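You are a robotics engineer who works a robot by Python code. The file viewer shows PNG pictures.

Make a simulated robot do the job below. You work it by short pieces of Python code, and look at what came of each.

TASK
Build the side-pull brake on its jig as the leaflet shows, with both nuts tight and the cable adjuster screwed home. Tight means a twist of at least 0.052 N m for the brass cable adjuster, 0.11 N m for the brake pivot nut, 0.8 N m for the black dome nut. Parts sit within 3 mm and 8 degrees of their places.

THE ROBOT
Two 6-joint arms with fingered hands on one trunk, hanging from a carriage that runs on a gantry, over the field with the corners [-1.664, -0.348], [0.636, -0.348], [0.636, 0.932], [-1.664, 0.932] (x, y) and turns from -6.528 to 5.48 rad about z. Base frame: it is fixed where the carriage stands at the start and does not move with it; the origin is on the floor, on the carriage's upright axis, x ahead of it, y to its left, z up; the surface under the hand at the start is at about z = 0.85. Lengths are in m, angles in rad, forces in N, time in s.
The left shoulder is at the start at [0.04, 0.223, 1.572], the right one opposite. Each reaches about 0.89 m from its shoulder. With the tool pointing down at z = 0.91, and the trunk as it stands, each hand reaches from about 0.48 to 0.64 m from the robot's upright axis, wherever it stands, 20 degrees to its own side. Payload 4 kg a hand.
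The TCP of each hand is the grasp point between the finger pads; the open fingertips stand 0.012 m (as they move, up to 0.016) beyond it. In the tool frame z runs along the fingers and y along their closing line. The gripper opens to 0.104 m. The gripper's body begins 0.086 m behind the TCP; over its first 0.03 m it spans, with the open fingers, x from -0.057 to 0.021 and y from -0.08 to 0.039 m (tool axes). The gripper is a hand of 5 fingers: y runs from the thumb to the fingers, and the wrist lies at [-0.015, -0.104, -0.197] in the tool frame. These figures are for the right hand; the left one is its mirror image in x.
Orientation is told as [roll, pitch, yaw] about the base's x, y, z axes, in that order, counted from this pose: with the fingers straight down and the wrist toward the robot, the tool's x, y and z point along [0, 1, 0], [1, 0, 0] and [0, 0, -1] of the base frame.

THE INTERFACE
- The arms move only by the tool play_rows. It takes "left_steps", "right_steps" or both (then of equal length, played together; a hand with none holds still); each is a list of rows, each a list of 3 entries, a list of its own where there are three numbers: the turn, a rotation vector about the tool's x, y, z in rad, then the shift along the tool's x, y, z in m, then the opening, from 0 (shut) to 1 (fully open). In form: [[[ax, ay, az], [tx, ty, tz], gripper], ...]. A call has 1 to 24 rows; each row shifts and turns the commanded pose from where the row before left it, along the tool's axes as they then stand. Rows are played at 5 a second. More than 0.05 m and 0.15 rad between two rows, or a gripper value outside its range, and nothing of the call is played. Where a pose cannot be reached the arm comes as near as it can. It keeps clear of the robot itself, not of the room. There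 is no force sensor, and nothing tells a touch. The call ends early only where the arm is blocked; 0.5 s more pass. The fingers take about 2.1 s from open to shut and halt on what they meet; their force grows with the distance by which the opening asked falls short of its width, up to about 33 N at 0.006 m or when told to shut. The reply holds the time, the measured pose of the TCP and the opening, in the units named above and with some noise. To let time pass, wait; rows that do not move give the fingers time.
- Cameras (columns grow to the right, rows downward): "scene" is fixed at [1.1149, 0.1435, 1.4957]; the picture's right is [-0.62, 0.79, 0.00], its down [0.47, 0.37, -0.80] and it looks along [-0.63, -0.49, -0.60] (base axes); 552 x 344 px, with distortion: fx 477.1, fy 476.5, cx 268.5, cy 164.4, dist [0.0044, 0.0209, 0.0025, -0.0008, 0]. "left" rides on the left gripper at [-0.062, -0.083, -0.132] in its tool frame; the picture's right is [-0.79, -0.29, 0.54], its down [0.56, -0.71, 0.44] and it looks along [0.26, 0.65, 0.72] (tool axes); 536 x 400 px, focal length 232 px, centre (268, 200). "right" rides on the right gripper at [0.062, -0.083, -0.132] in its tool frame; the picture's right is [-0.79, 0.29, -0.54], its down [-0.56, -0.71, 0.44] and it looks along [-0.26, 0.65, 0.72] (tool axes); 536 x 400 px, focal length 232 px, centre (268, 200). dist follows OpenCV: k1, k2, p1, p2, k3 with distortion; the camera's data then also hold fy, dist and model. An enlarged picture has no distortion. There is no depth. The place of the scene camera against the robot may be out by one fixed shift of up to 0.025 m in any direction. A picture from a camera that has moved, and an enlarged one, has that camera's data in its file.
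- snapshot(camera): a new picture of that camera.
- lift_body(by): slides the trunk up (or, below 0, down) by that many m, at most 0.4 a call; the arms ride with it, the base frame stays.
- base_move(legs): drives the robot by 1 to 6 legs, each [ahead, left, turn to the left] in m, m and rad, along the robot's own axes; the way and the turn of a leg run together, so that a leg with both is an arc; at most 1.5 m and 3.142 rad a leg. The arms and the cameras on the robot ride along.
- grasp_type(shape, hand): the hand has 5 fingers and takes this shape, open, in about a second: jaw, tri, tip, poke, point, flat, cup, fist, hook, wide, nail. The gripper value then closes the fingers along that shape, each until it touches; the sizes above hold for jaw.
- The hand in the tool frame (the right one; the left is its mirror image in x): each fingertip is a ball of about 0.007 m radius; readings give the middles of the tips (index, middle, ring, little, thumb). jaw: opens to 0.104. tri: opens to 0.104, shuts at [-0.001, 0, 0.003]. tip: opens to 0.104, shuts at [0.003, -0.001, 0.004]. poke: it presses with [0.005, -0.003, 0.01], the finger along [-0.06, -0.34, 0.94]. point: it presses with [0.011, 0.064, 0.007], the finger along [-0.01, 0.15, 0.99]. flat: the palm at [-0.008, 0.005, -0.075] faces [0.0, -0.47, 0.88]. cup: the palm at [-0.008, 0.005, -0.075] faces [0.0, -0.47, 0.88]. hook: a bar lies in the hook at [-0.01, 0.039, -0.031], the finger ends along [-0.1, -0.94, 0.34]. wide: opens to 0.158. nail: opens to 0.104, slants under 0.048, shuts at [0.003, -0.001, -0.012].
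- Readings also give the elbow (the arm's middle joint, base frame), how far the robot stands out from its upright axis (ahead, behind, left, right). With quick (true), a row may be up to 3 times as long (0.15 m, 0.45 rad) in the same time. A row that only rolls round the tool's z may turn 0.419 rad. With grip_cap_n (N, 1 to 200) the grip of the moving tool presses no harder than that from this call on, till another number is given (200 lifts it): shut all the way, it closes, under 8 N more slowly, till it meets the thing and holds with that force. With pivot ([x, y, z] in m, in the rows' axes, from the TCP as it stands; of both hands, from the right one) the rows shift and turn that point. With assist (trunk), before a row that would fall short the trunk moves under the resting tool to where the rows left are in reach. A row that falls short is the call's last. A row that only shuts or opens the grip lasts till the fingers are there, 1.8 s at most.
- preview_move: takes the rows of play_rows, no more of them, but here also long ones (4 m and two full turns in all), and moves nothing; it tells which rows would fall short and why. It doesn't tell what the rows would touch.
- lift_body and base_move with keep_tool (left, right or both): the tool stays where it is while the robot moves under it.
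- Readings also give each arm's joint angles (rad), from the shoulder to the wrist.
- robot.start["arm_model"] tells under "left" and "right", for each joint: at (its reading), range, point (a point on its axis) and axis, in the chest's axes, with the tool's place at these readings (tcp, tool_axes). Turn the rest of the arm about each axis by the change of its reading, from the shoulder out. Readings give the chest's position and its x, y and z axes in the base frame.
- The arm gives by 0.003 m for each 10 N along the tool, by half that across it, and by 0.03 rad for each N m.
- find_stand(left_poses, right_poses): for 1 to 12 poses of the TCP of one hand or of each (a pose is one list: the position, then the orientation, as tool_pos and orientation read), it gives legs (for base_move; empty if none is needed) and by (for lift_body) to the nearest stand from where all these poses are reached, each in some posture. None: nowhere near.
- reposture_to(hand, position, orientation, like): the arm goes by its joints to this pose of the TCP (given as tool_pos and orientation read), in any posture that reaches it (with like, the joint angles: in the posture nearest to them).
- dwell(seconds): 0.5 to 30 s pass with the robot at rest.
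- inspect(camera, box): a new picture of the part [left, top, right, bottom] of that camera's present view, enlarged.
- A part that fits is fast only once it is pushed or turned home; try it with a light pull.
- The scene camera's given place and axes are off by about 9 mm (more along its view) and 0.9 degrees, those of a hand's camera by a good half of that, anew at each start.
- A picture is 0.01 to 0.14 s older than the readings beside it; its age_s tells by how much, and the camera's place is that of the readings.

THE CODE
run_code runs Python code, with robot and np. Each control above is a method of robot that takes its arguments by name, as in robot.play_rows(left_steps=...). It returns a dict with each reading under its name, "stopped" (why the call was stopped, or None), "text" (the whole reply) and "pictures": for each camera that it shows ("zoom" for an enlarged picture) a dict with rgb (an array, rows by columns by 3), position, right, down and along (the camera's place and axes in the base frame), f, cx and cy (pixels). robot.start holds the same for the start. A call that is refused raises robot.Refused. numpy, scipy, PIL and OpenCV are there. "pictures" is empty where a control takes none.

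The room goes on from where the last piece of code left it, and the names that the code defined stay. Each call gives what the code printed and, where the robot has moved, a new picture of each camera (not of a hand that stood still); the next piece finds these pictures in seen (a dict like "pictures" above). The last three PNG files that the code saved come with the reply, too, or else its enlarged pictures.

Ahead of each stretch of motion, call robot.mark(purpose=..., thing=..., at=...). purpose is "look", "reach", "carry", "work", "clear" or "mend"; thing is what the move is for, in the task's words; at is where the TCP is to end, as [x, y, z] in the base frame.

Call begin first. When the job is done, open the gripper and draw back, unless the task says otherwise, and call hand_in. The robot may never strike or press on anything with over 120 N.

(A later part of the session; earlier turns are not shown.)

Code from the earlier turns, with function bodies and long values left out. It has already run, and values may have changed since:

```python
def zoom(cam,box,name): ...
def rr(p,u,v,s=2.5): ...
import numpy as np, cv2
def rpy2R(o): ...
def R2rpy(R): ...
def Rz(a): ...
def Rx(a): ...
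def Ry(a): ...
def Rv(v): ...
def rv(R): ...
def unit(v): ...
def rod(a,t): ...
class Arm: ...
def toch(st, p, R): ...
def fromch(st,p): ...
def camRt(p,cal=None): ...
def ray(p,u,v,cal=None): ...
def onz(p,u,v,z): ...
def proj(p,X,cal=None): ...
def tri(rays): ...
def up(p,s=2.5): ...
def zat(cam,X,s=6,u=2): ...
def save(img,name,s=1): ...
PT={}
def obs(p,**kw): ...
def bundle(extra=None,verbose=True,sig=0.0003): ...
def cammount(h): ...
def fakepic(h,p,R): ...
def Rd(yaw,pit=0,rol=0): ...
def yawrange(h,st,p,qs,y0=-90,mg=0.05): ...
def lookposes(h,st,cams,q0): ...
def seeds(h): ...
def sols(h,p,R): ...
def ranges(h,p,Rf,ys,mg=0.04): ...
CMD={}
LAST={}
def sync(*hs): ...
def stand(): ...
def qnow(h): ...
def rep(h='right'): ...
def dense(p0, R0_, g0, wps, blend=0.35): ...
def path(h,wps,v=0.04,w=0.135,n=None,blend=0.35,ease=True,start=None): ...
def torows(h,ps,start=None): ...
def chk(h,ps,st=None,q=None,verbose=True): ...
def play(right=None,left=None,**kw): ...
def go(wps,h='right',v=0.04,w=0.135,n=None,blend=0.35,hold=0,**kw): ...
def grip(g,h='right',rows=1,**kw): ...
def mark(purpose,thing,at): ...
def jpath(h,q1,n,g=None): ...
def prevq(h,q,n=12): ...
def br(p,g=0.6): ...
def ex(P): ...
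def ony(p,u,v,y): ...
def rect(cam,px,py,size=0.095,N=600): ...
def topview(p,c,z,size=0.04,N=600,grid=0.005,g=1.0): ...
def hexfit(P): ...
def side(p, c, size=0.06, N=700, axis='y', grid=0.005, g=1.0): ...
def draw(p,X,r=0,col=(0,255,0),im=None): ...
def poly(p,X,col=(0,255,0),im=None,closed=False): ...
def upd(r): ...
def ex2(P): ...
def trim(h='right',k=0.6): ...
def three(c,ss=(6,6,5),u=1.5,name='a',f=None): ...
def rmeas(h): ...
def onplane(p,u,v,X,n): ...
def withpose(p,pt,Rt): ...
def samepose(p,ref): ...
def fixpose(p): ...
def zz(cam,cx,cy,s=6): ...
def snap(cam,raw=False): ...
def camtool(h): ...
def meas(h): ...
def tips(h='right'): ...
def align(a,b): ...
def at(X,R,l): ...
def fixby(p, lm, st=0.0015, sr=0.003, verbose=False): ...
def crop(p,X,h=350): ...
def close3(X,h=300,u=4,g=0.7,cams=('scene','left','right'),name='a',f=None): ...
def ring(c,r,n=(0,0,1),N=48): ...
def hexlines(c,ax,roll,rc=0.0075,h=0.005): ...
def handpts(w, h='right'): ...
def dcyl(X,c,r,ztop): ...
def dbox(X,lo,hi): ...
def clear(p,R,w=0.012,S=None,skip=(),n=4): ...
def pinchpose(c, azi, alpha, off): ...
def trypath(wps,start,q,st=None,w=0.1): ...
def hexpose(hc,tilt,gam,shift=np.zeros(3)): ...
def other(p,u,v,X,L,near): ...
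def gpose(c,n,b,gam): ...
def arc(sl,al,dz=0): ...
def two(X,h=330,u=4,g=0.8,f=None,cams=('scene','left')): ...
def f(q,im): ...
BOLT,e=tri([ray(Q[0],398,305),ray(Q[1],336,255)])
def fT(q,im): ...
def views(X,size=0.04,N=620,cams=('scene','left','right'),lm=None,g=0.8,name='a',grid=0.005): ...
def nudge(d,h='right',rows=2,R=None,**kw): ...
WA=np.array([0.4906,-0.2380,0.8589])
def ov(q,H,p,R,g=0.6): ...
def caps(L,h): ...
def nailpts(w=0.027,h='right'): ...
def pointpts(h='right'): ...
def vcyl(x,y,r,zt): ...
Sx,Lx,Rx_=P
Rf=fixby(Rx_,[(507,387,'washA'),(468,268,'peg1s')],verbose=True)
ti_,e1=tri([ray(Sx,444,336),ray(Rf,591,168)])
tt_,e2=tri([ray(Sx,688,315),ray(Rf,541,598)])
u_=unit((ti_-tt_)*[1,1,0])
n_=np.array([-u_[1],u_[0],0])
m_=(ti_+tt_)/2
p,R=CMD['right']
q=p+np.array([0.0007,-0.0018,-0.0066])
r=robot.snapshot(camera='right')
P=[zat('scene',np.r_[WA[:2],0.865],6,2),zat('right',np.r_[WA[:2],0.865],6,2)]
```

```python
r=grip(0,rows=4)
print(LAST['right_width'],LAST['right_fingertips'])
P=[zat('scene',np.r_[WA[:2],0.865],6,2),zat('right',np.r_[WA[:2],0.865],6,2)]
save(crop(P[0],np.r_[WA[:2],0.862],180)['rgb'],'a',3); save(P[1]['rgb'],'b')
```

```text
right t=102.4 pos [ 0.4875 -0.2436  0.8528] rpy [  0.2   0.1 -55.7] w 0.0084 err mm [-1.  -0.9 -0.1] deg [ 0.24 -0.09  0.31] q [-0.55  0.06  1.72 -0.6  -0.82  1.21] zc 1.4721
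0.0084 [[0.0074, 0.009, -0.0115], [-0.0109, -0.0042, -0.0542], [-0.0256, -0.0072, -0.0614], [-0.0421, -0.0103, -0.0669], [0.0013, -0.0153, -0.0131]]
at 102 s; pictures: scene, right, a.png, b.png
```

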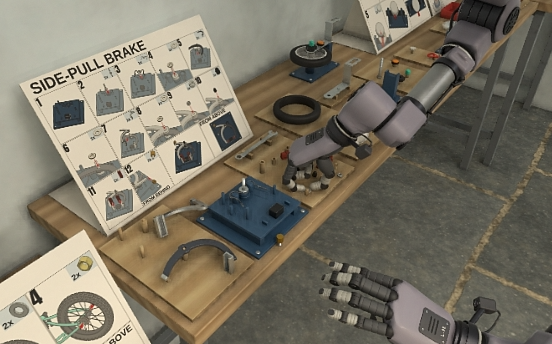

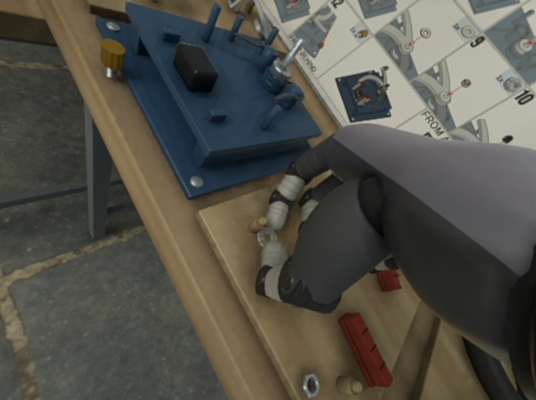

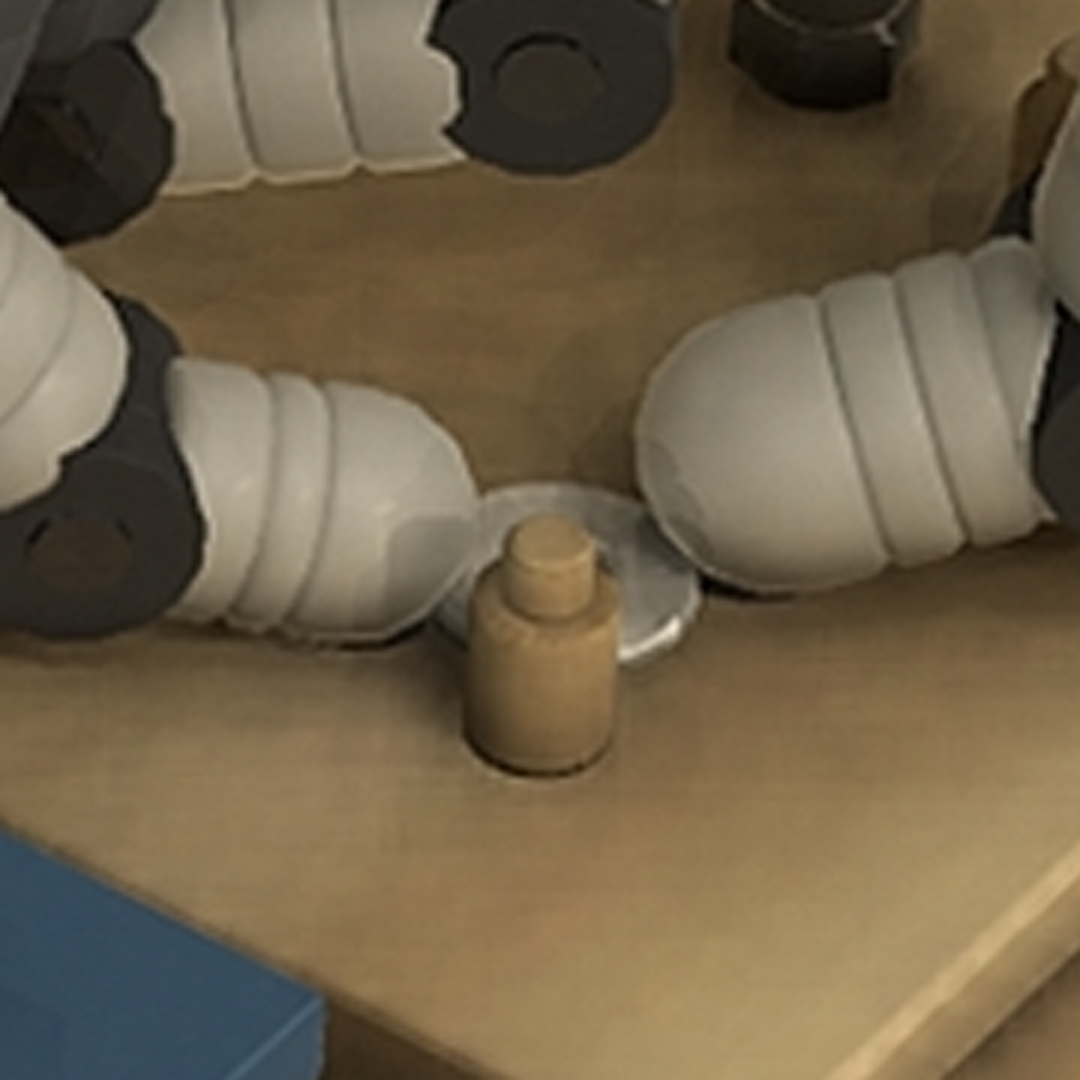

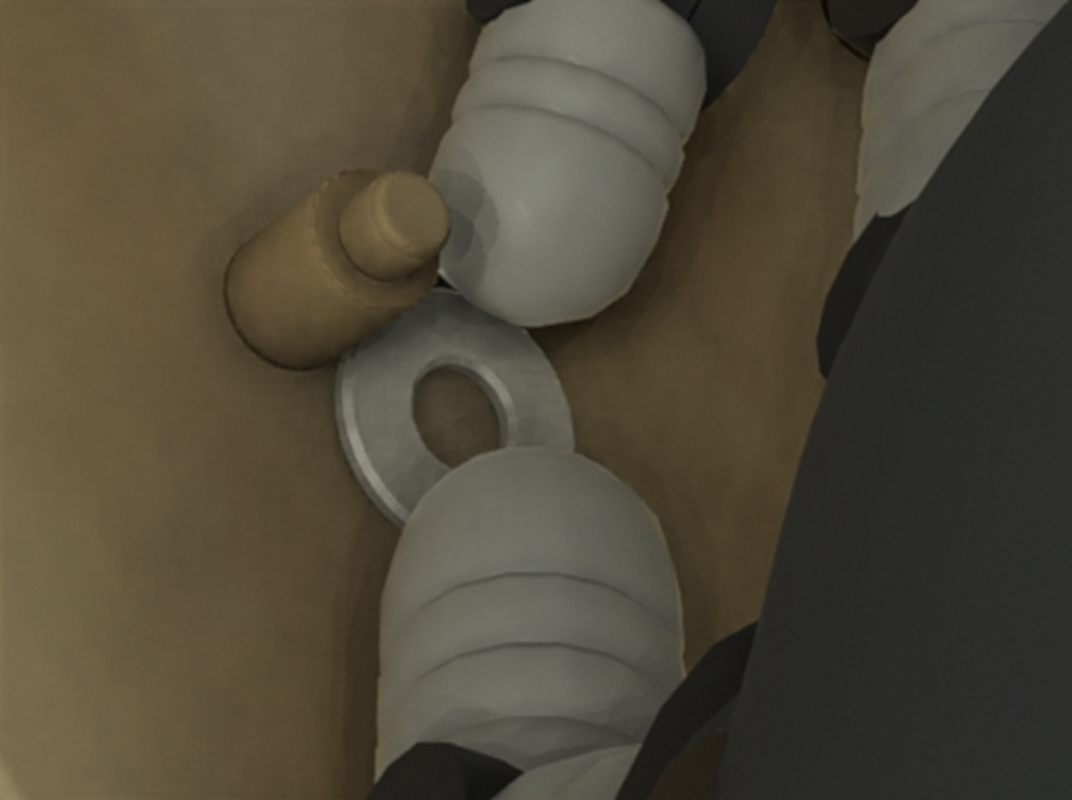

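```python
p,R=CMD['right']
mark('carry','washer',[0.602,-0.305,0.926])
r=play(right=[(p+[0,0,z],R,0) for z in (0.004,0.012,0.020,0.028)])
print(LAST['right_width'],LAST['right_fingertips'])
X=np.r_[WA[:2],0.888]
P=[zat('scene',X,6,2),zat('left',X,6,2),zat('right',X,6,2)]
save(crop(P[0],X,180)['rgb'],'a',3); save(P[1]['rgb'],'b'); save(P[2]['rgb'],'c')
```

```text
right t=103.7 pos [ 0.4882 -0.2433  0.8815] rpy [  0.2   0.1 -55.7] w 0.0074 err mm [-0.2 -0.6  0.6] deg [ 0.18 -0.08  0.31] q [-0.58  0.06  1.84 -0.56 -0.89  1.14] zc 1.4721
0.0074 [[0.0074, 0.009, -0.0115], [-0.0096, -0.0031, -0.057], [-0.0265, -0.0054, -0.0639], [-0.0423, -0.009, -0.0685], [0.0004, -0.0153, -0.0129]]
at 104 s; pictures: scene, right, a.png, b.png, c.png
```

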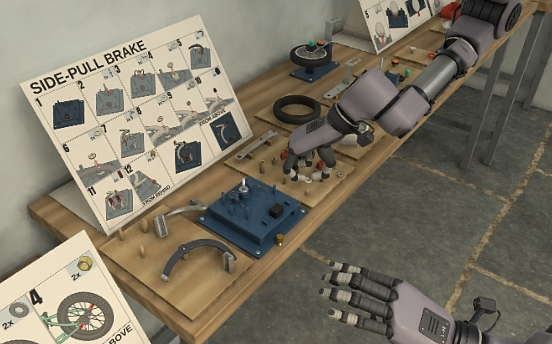

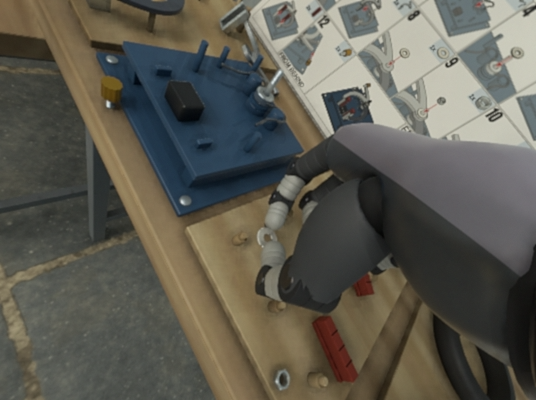

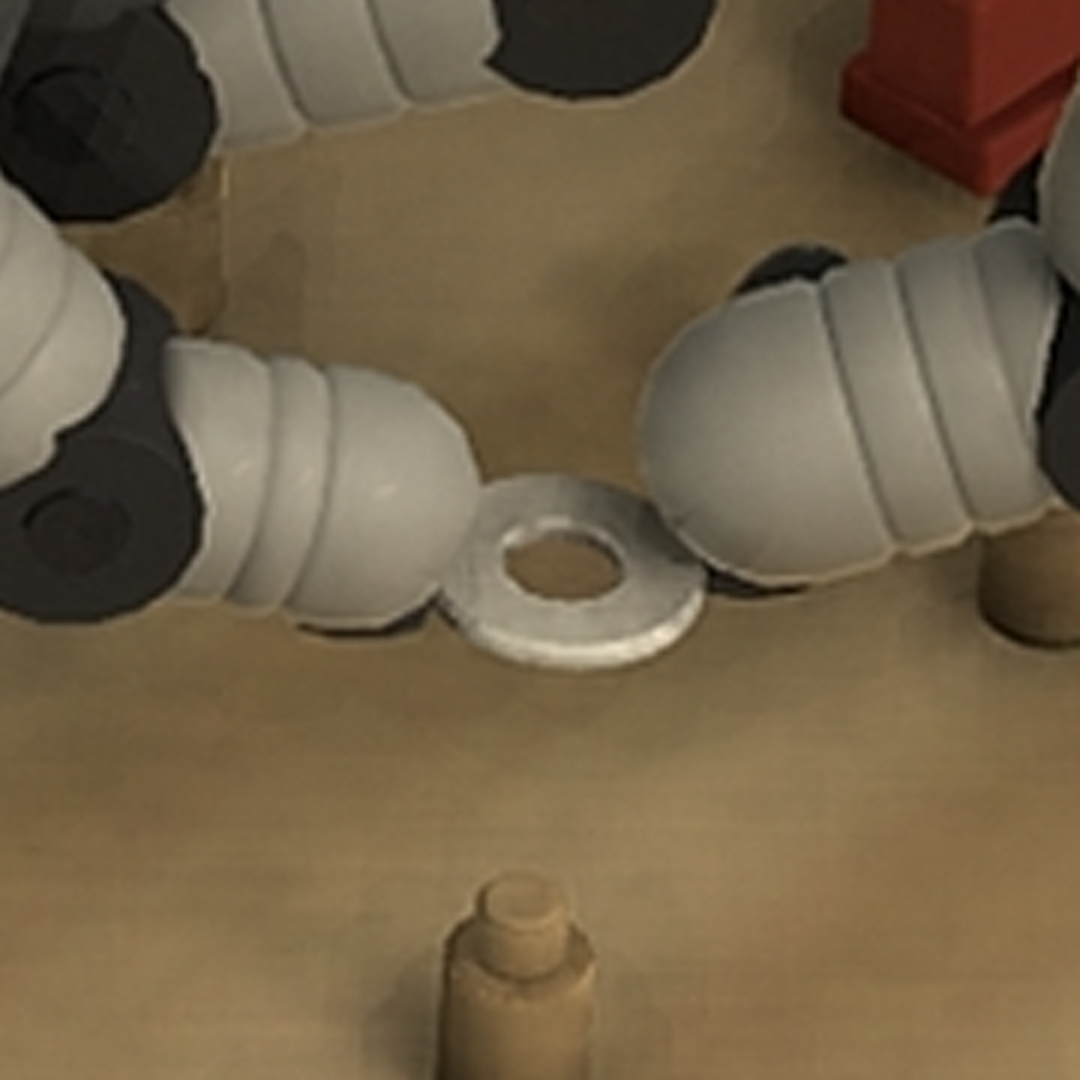

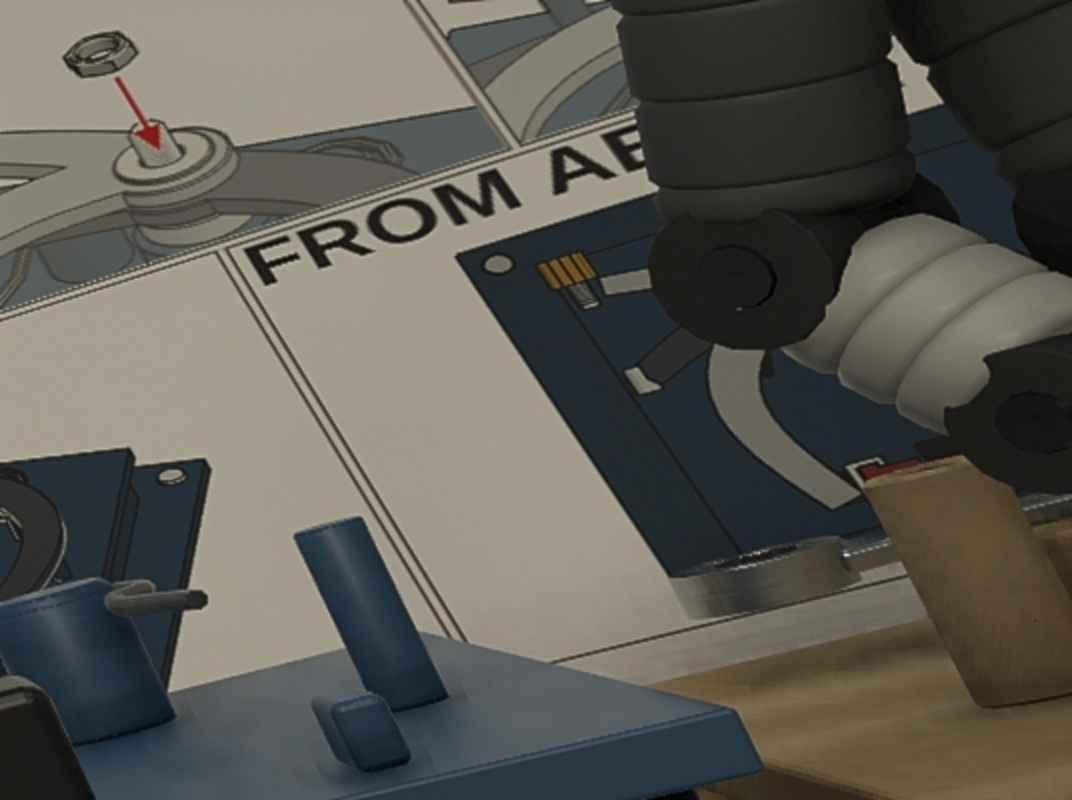

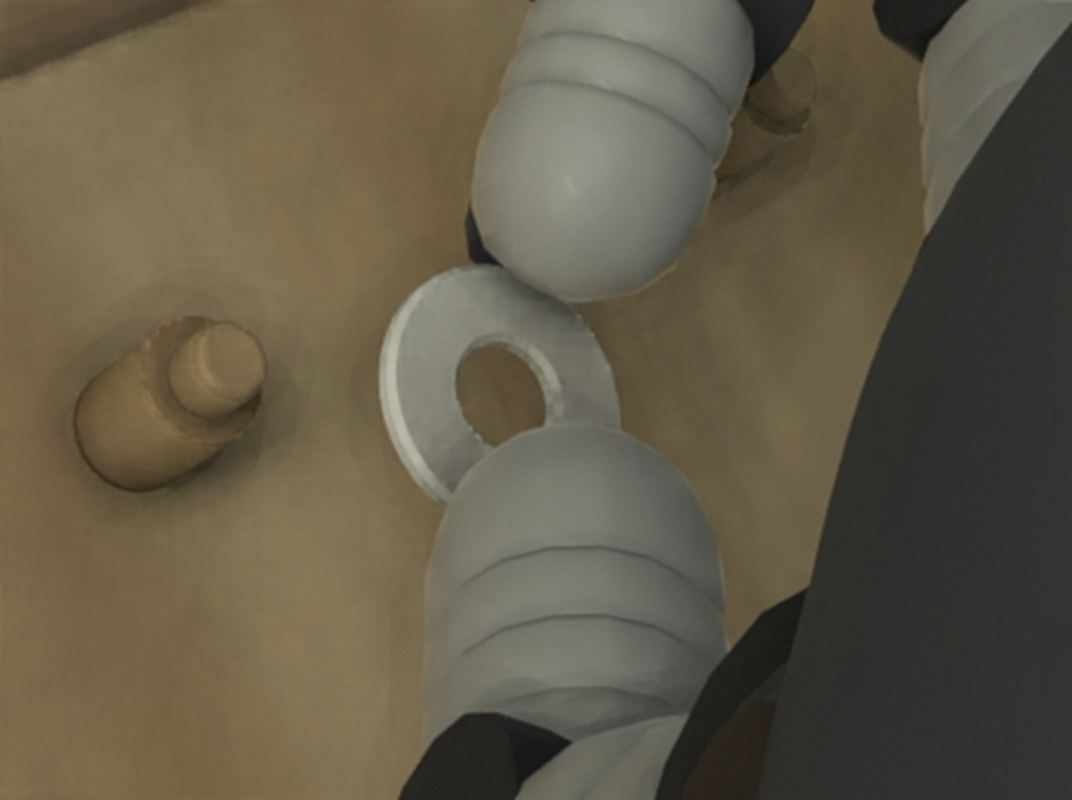

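```python
Sc=crop(P[0],X,180); p,R=meas('right')
w_,e=tri([ray(Sc,562/3,560/3),ray(P[2],510,393)]); print(w_,e,R.T@(w_-p), R.T@(onz(Sc,562/3,560/3,0.8589+0.0285)-p))
WO=np.array([0.0040,-0.0032,-0.0060])
R2=Rd(-20); p2=at(BOLT+[0,0,0.0048],R2,WO); print(BOLT,p2)
wps=[(np.array([0.505,-0.252,0.925]),Rd(-52),0),(np.array([0.575,-0.29,0.94]),Rd(-28),0),(p2+[0,0,0.006],R2,0),(p2,R2,0)]
ps=path('right',wps,v=0.025); print(len(ps), [clear(a,b,S=nailpts(0.009),n=1)[0][:2] for a,b,_ in ps])
r=go(wps,v=0.025,hold=1)
V=views(BOLT+[0,0,0.002])
```

```text
[ 0.4917 -0.2359  0.8885] [0.0002 0.0002] [ 0.0071 -0.0042 -0.007 ] [ 0.006  -0.0043 -0.0059]
[ 0.6053 -0.3057  0.9274] [ 0.6069 -0.3105  0.9262]
9 [(26.8, 'peg1'), (36.9, 'pinD'), (37.9, 'pinD'), (35.1, 'pinD'), (28.0, 'bolt'), (19.9, 'bolt'), (13.2, 'bolt'), (12.3, 'bolt'), (6.2, 'bolt')]
right t=106.2 pos [ 0.6058 -0.3116  0.9287] rpy [  0.1  -0.  -19.8] w 0.0074 err mm [-1.1 -1.   2.5] deg [ 0.08 -0.05  0.16] q [-0.34  0.42  1.84  0.16 -0.87  0.41] zc 1.4721
at 106 s; pictures: scene, right, a.png
```

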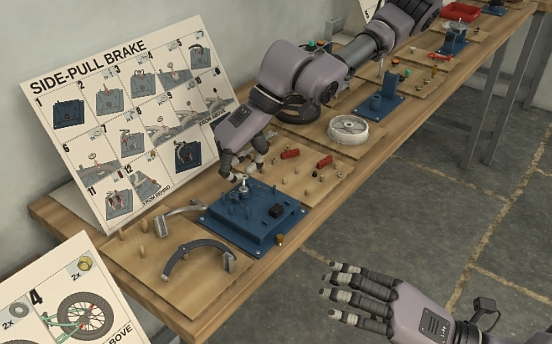

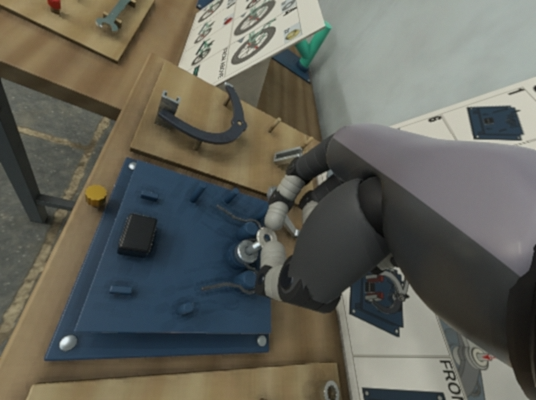

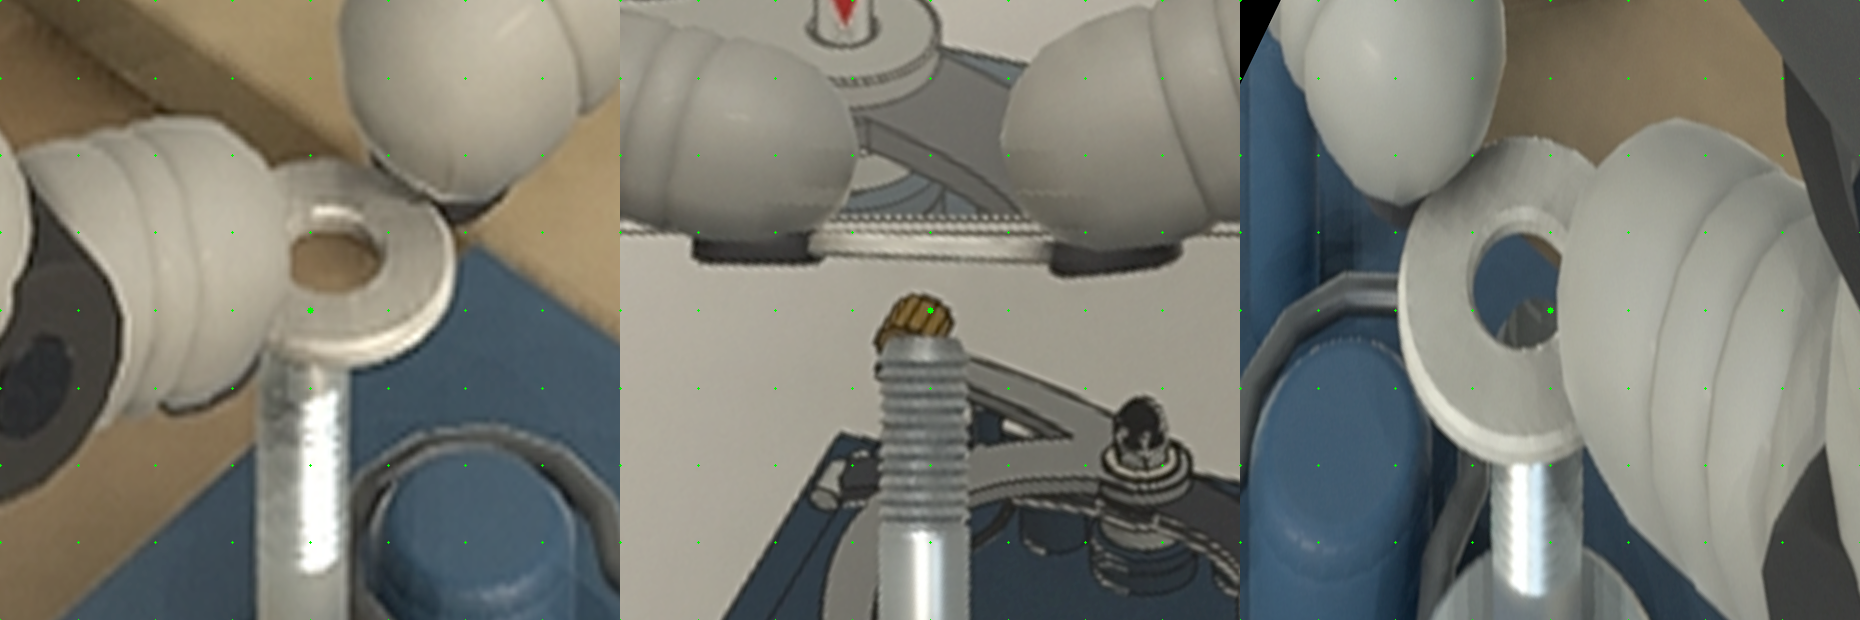

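```python
def offs(V,X,du,pxmm=15.5):
    A=[];b=[]
    for q,d in zip(V,du):
        if d is None: continue
        o=camRt(q)[1]; a=unit((o-X)*[1,1,0]); A.append([-a[1],a[0]]); b.append(d/pxmm)
    s=np.linalg.lstsq(np.array(A),np.array(b),rcond=None)[0]; print('offset mm',s.round(2),'res',(np.array(A)@s-b).round(2)); return s
s=offs(V,BOLT,[30,8,-13])
r=nudge([-s[0],-s[1],-3.0])
V=views(BOLT+[0,0,0.002])
```

```text
offset mm [-0.5   2.15] res [-0.    0.01 -0.01]
right t=106.8 pos [ 0.6071 -0.3143  0.9238] rpy [  0.1   0.  -20. ] w 0.0074 err mm [-0.3 -1.6  0.6] deg [0.09 0.02 0.01] q [-0.33  0.42  1.82  0.16 -0.86  0.4 ] zc 1.4721
at 107 s; pictures: scene, right, a.png
```

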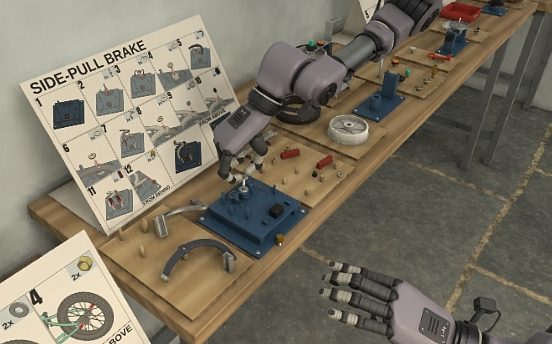

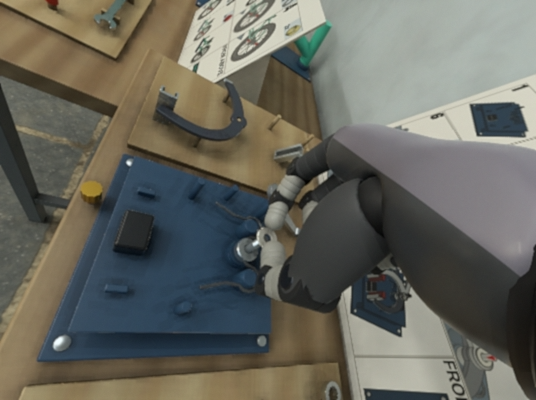

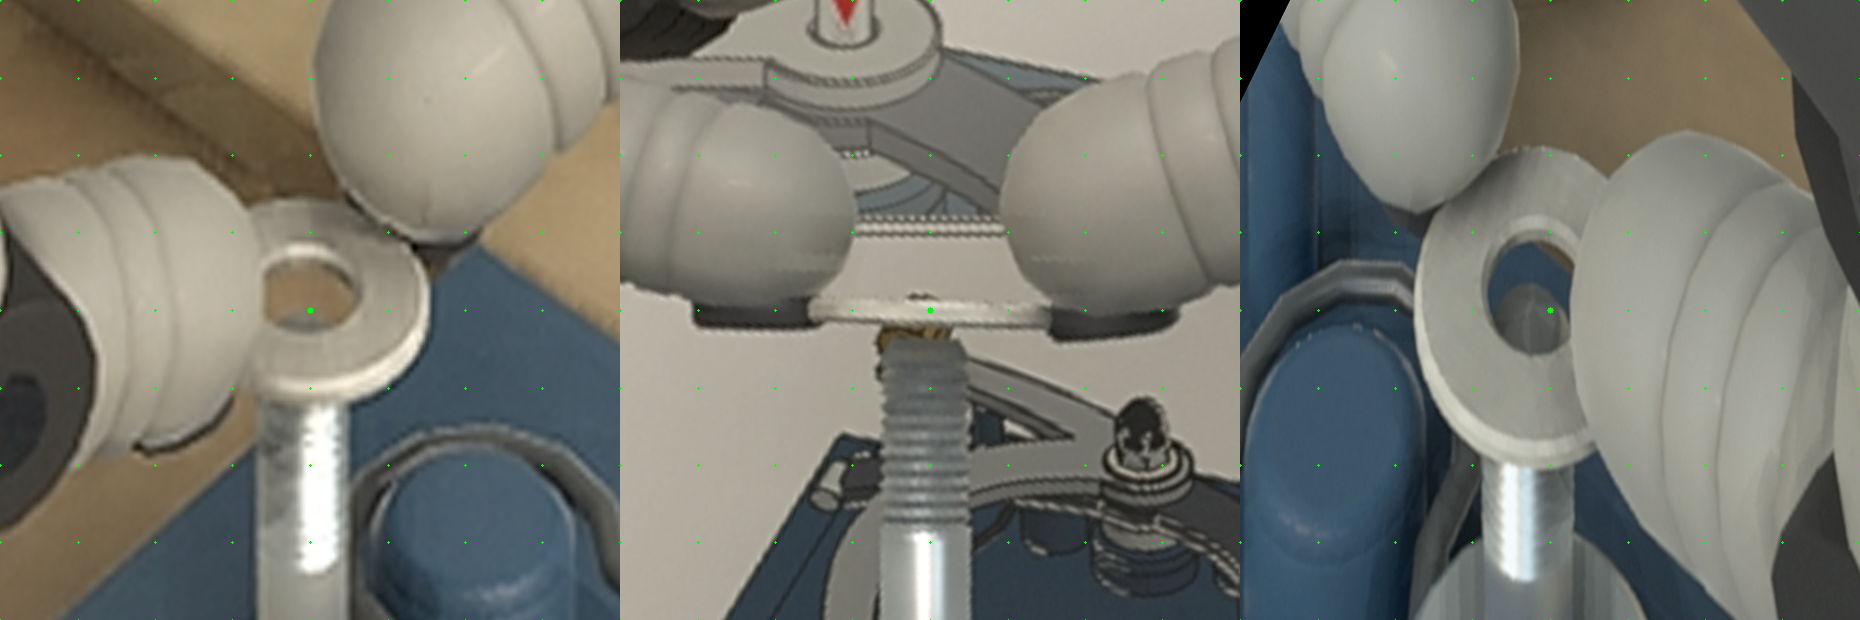

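```python
s=offs(V,BOLT,[4,5,11])
p,R=CMD['right']; d=np.r_[-s*0.8e-3,0]
r=play(right=[(p+d+[0,0,-z],R,0) for z in (0.0005,0.002,0.004,0.007)])
V=views(BOLT+[0,0,-0.004])
```

```text
offset mm [-0.51 -0.27] res [-0.11  0.19 -0.14]
right t=107.9 pos [ 0.6067 -0.3127  0.916 ] rpy [  0.1   0.1 -19.9] w 0.0074 err mm [-1.1 -0.2 -0.3] deg [0.16 0.03 0.06] q [-0.32  0.4   1.8   0.15 -0.84  0.39] zc 1.4721
at 108 s; pictures: scene, right, a.png
```

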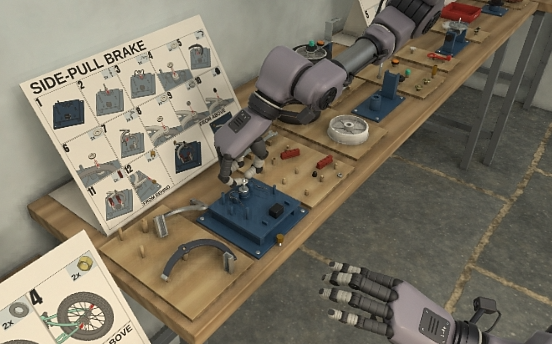

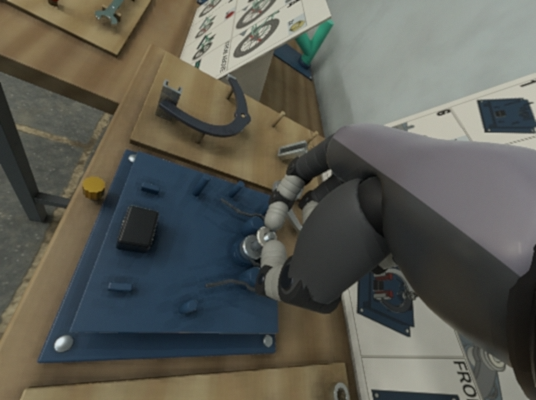

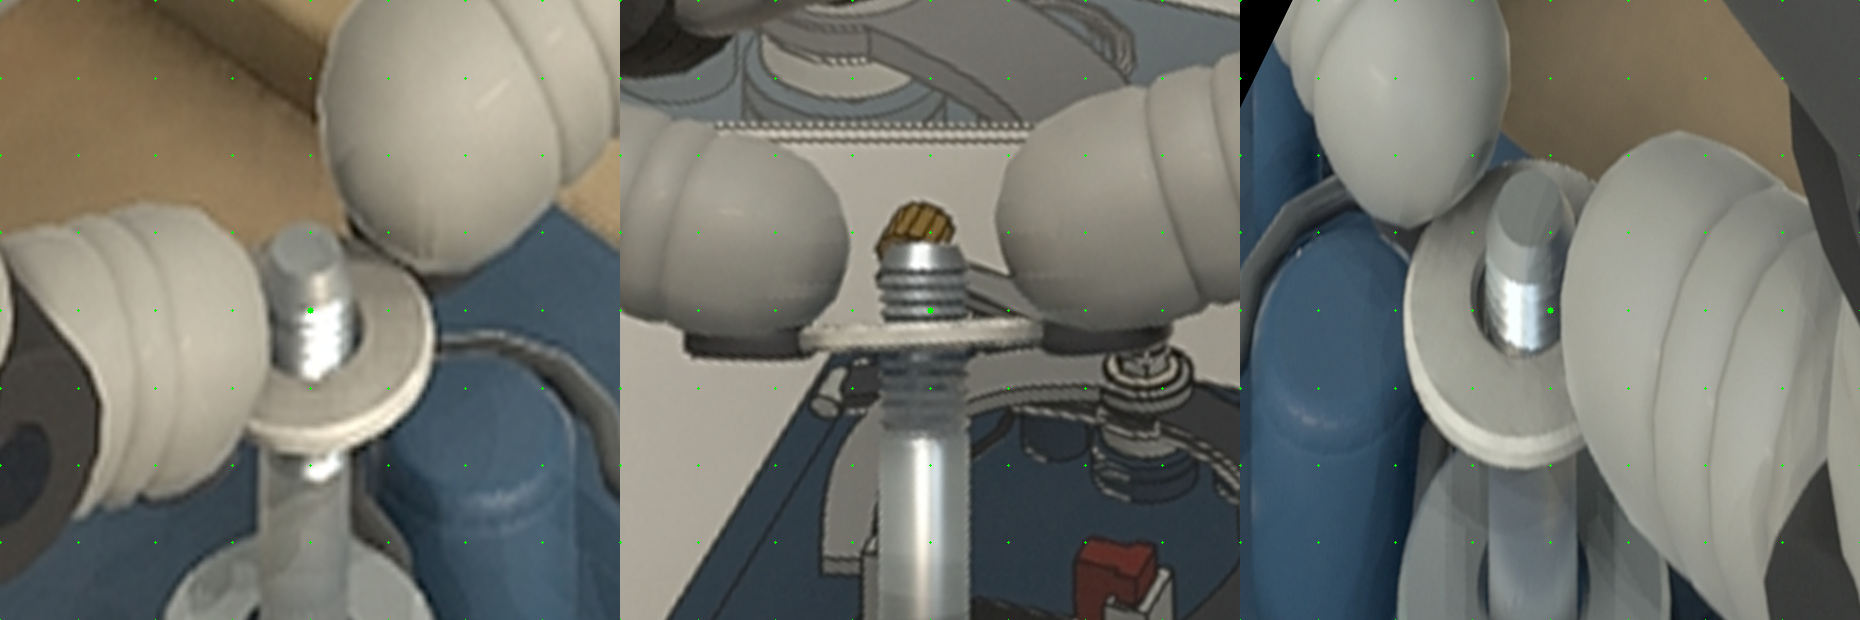

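```python
p,R=CMD['right']
q=p+[0,0,-0.0145]
print(clear(q,R,S=nailpts(0.009),skip=('bolt',)),clear(q,R,S=nailpts(0.02),skip=('bolt',)))
r=play(right=[(p+[0,-0.0002,-z],R,0) for z in (0.003,0.007,0.011,0.0145)])
V=views(BOLT+[0,0,-0.018])
```

```text
[(2.8, 'pinA', 3), (4.6, 'postL', 0), (6.6, 'postR', 13), (12.2, 'boss', 0)] [(0.2, 'pinA', 3), (4.6, 'postL', 0), (5.8, 'postR', 13), (13.0, 'boss', 13)]
right t=109.2 pos [ 0.6079 -0.3131  0.9021] rpy [  0.1  -0.  -19.9] w 0.0074 err mm [ 0.1 -0.4  0.4] deg [ 0.1  -0.06  0.05] q [-0.31  0.38  1.74  0.15 -0.8   0.37] zc 1.4721
at 109 s; pictures: scene, right, a.png
```

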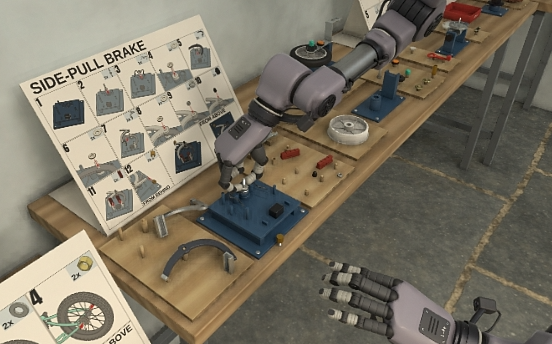

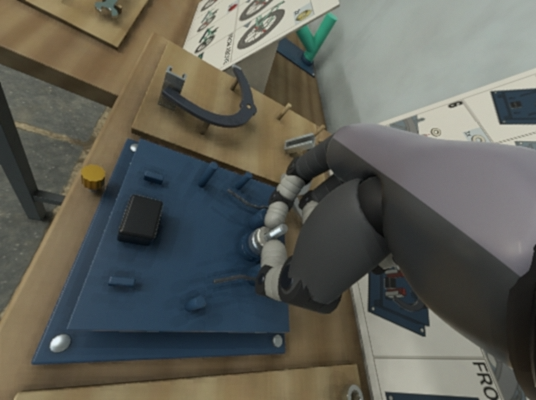

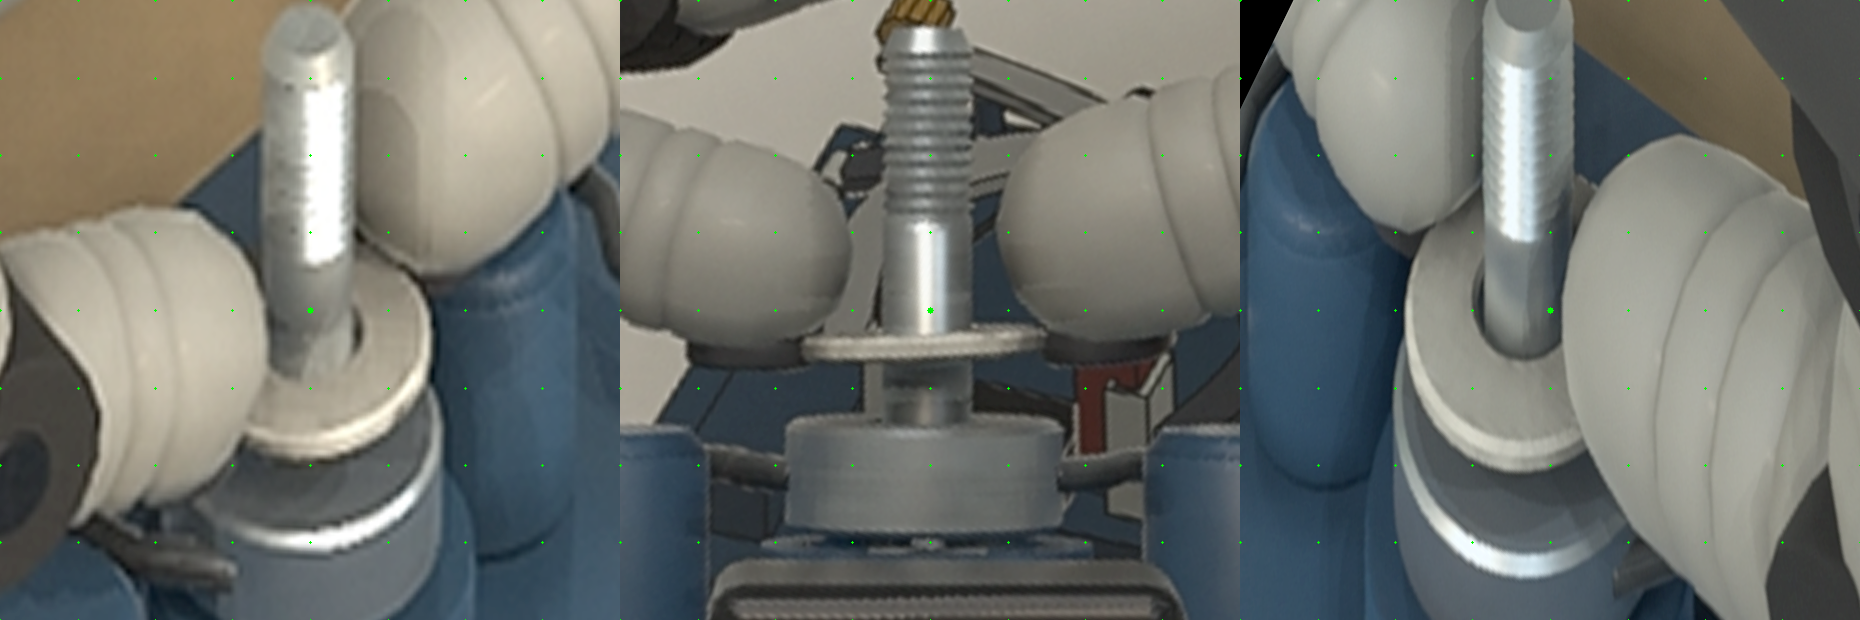

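```python
p,R=CMD['right']
mark('clear','washer',p+[0,0,0.04])
r=play(right=[(p,R,0.16),(p,R,0.16),(p+[0,0,0.004],R,0.18),(p+[0,0,0.016],R,0.22),(p+[0,0,0.032],R,0.26),(p+[0,0,0.042],R,0.26)])
V=views(BOLT+[0,0,-0.018])
XD=np.array([0.765,-0.26,0.88])
Sd=zat('scene',XD,4,2); Rd_=zat('right',XD,3,2); Ld=zat('left',XD,4,2)
save(Sd['rgb'],'b'); save(Rd_['rgb'],'c')
```

```text
right t=111.4 pos [ 0.605  -0.3128  0.9427] rpy [  0.   -0.1 -20. ] w 0.0262 err mm [-2.8 -0.1 -1. ] deg [ 0.02 -0.09  0.01] q [-0.35  0.45  1.89  0.17 -0.91  0.43] zc 1.4721
at 111 s; pictures: scene, right, a.png, b.png, c.png
```

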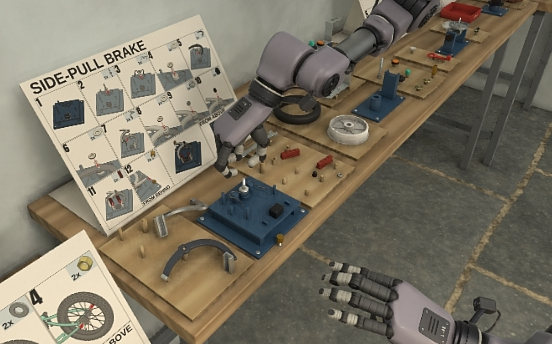

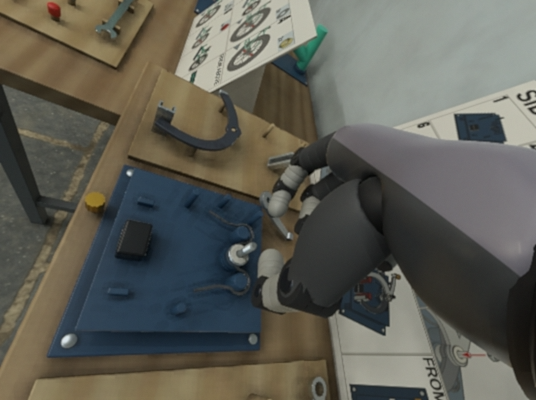

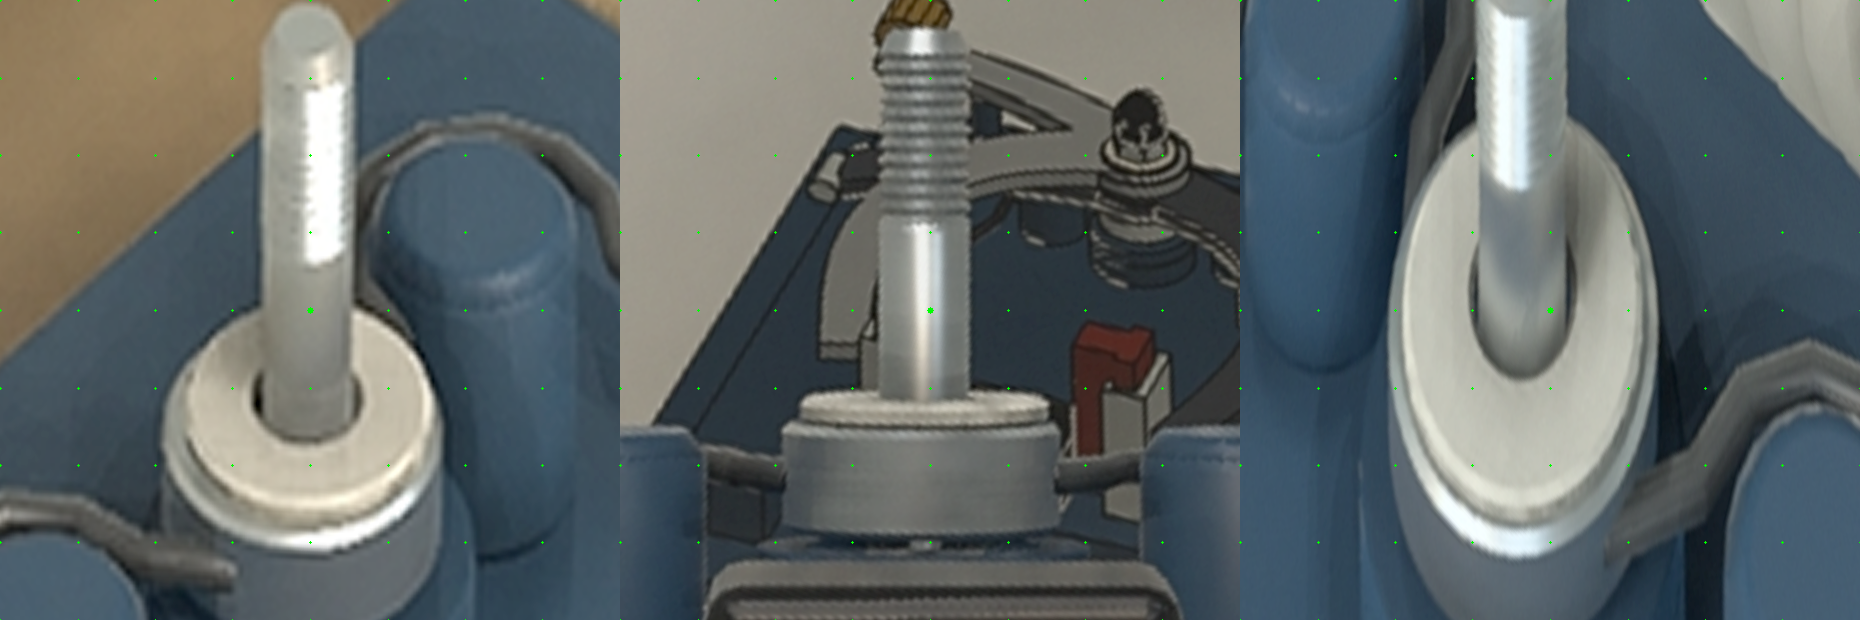

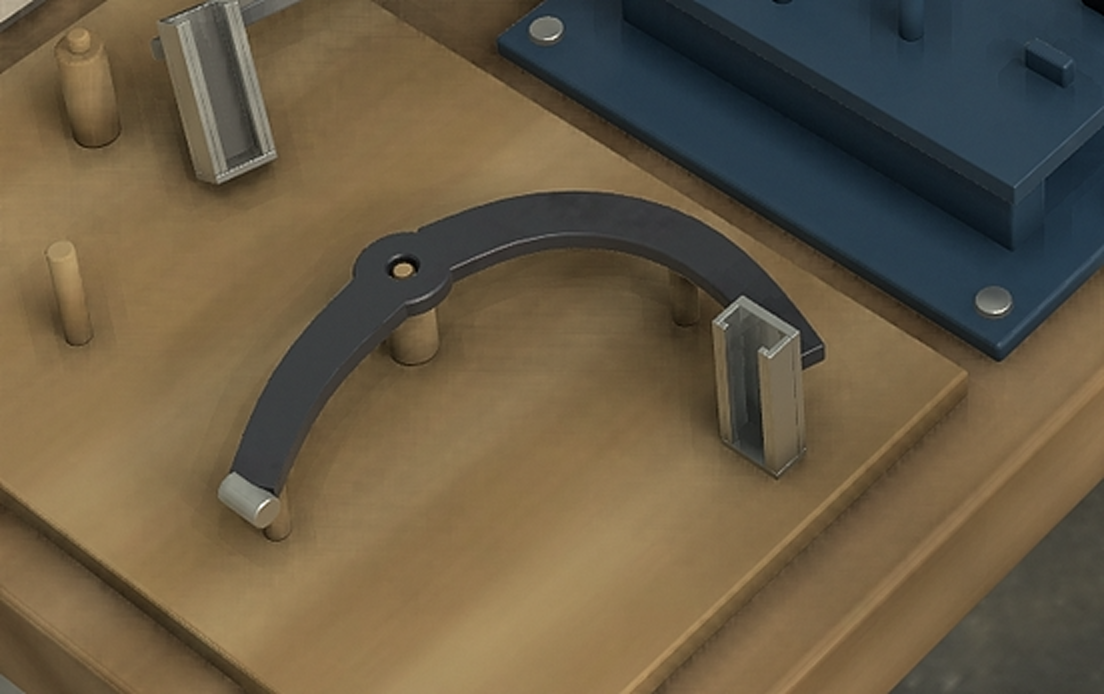

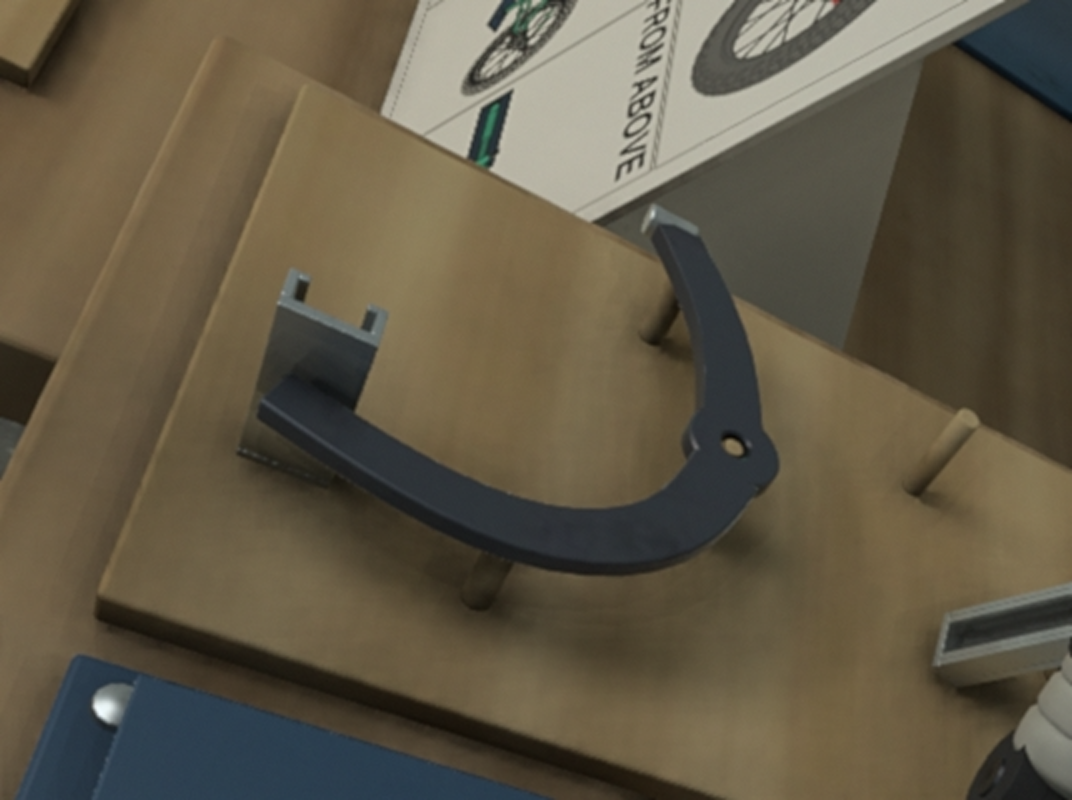

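```python
cD=np.array([0.775,-0.265])
tv=topview(Sd,cD,0.8834,0.15,1050,grid=0.01,g=0.7); save(tv,'a')
print(onz(Sd,403,265,0.8834))
# holder corners: scene + right
Rdf=fixby(Rd_,[(735,444,'darkhole'),(112,703,'rivFL')],verbose=True)
for nm,a,b in [('top back -y',(742,296),(377,345)),('top back +y',(800,334),(279,303)),('top front +y',(769,357),(292,270)),('top front -y',(712,320),(387,311)),('bot back +y',(806,452),(237,452)),('armend',(825,348),(261,401)),('cyl',(264,512),(652,219))]:
    print(nm,tri([ray(Sd,*a),ray(Rdf,*b)]))
```

```text
[ 0.7697 -0.2986  0.8834]
fix [-0.0006  0.0019  0.0028 -0.0018  0.0007 -0.0013] [-0.1 -0.2  0.   0.2]
top back -y (array([ 0.7397, -0.2288,  0.8959]), array([0.0003, 0.0003]))
top back +y (array([ 0.7398, -0.2132,  0.8954]), array([0.0006, 0.0006]))
top front +y (array([ 0.7483, -0.2136,  0.8955]), array([0.0003, 0.0003]))
top front -y (array([ 0.7484, -0.2289,  0.896 ]), array([0.0001, 0.0001]))
bot back +y (array([ 0.7396, -0.2133,  0.8588]), array([0.0003, 0.0003]))
armend (array([ 0.7308, -0.2149,  0.8822]), array([0.0006, 0.0006]))
cyl (array([ 0.8311, -0.2745,  0.88  ]), array([0.0001, 0.0001]))
at 111 s; pictures: a.png
```

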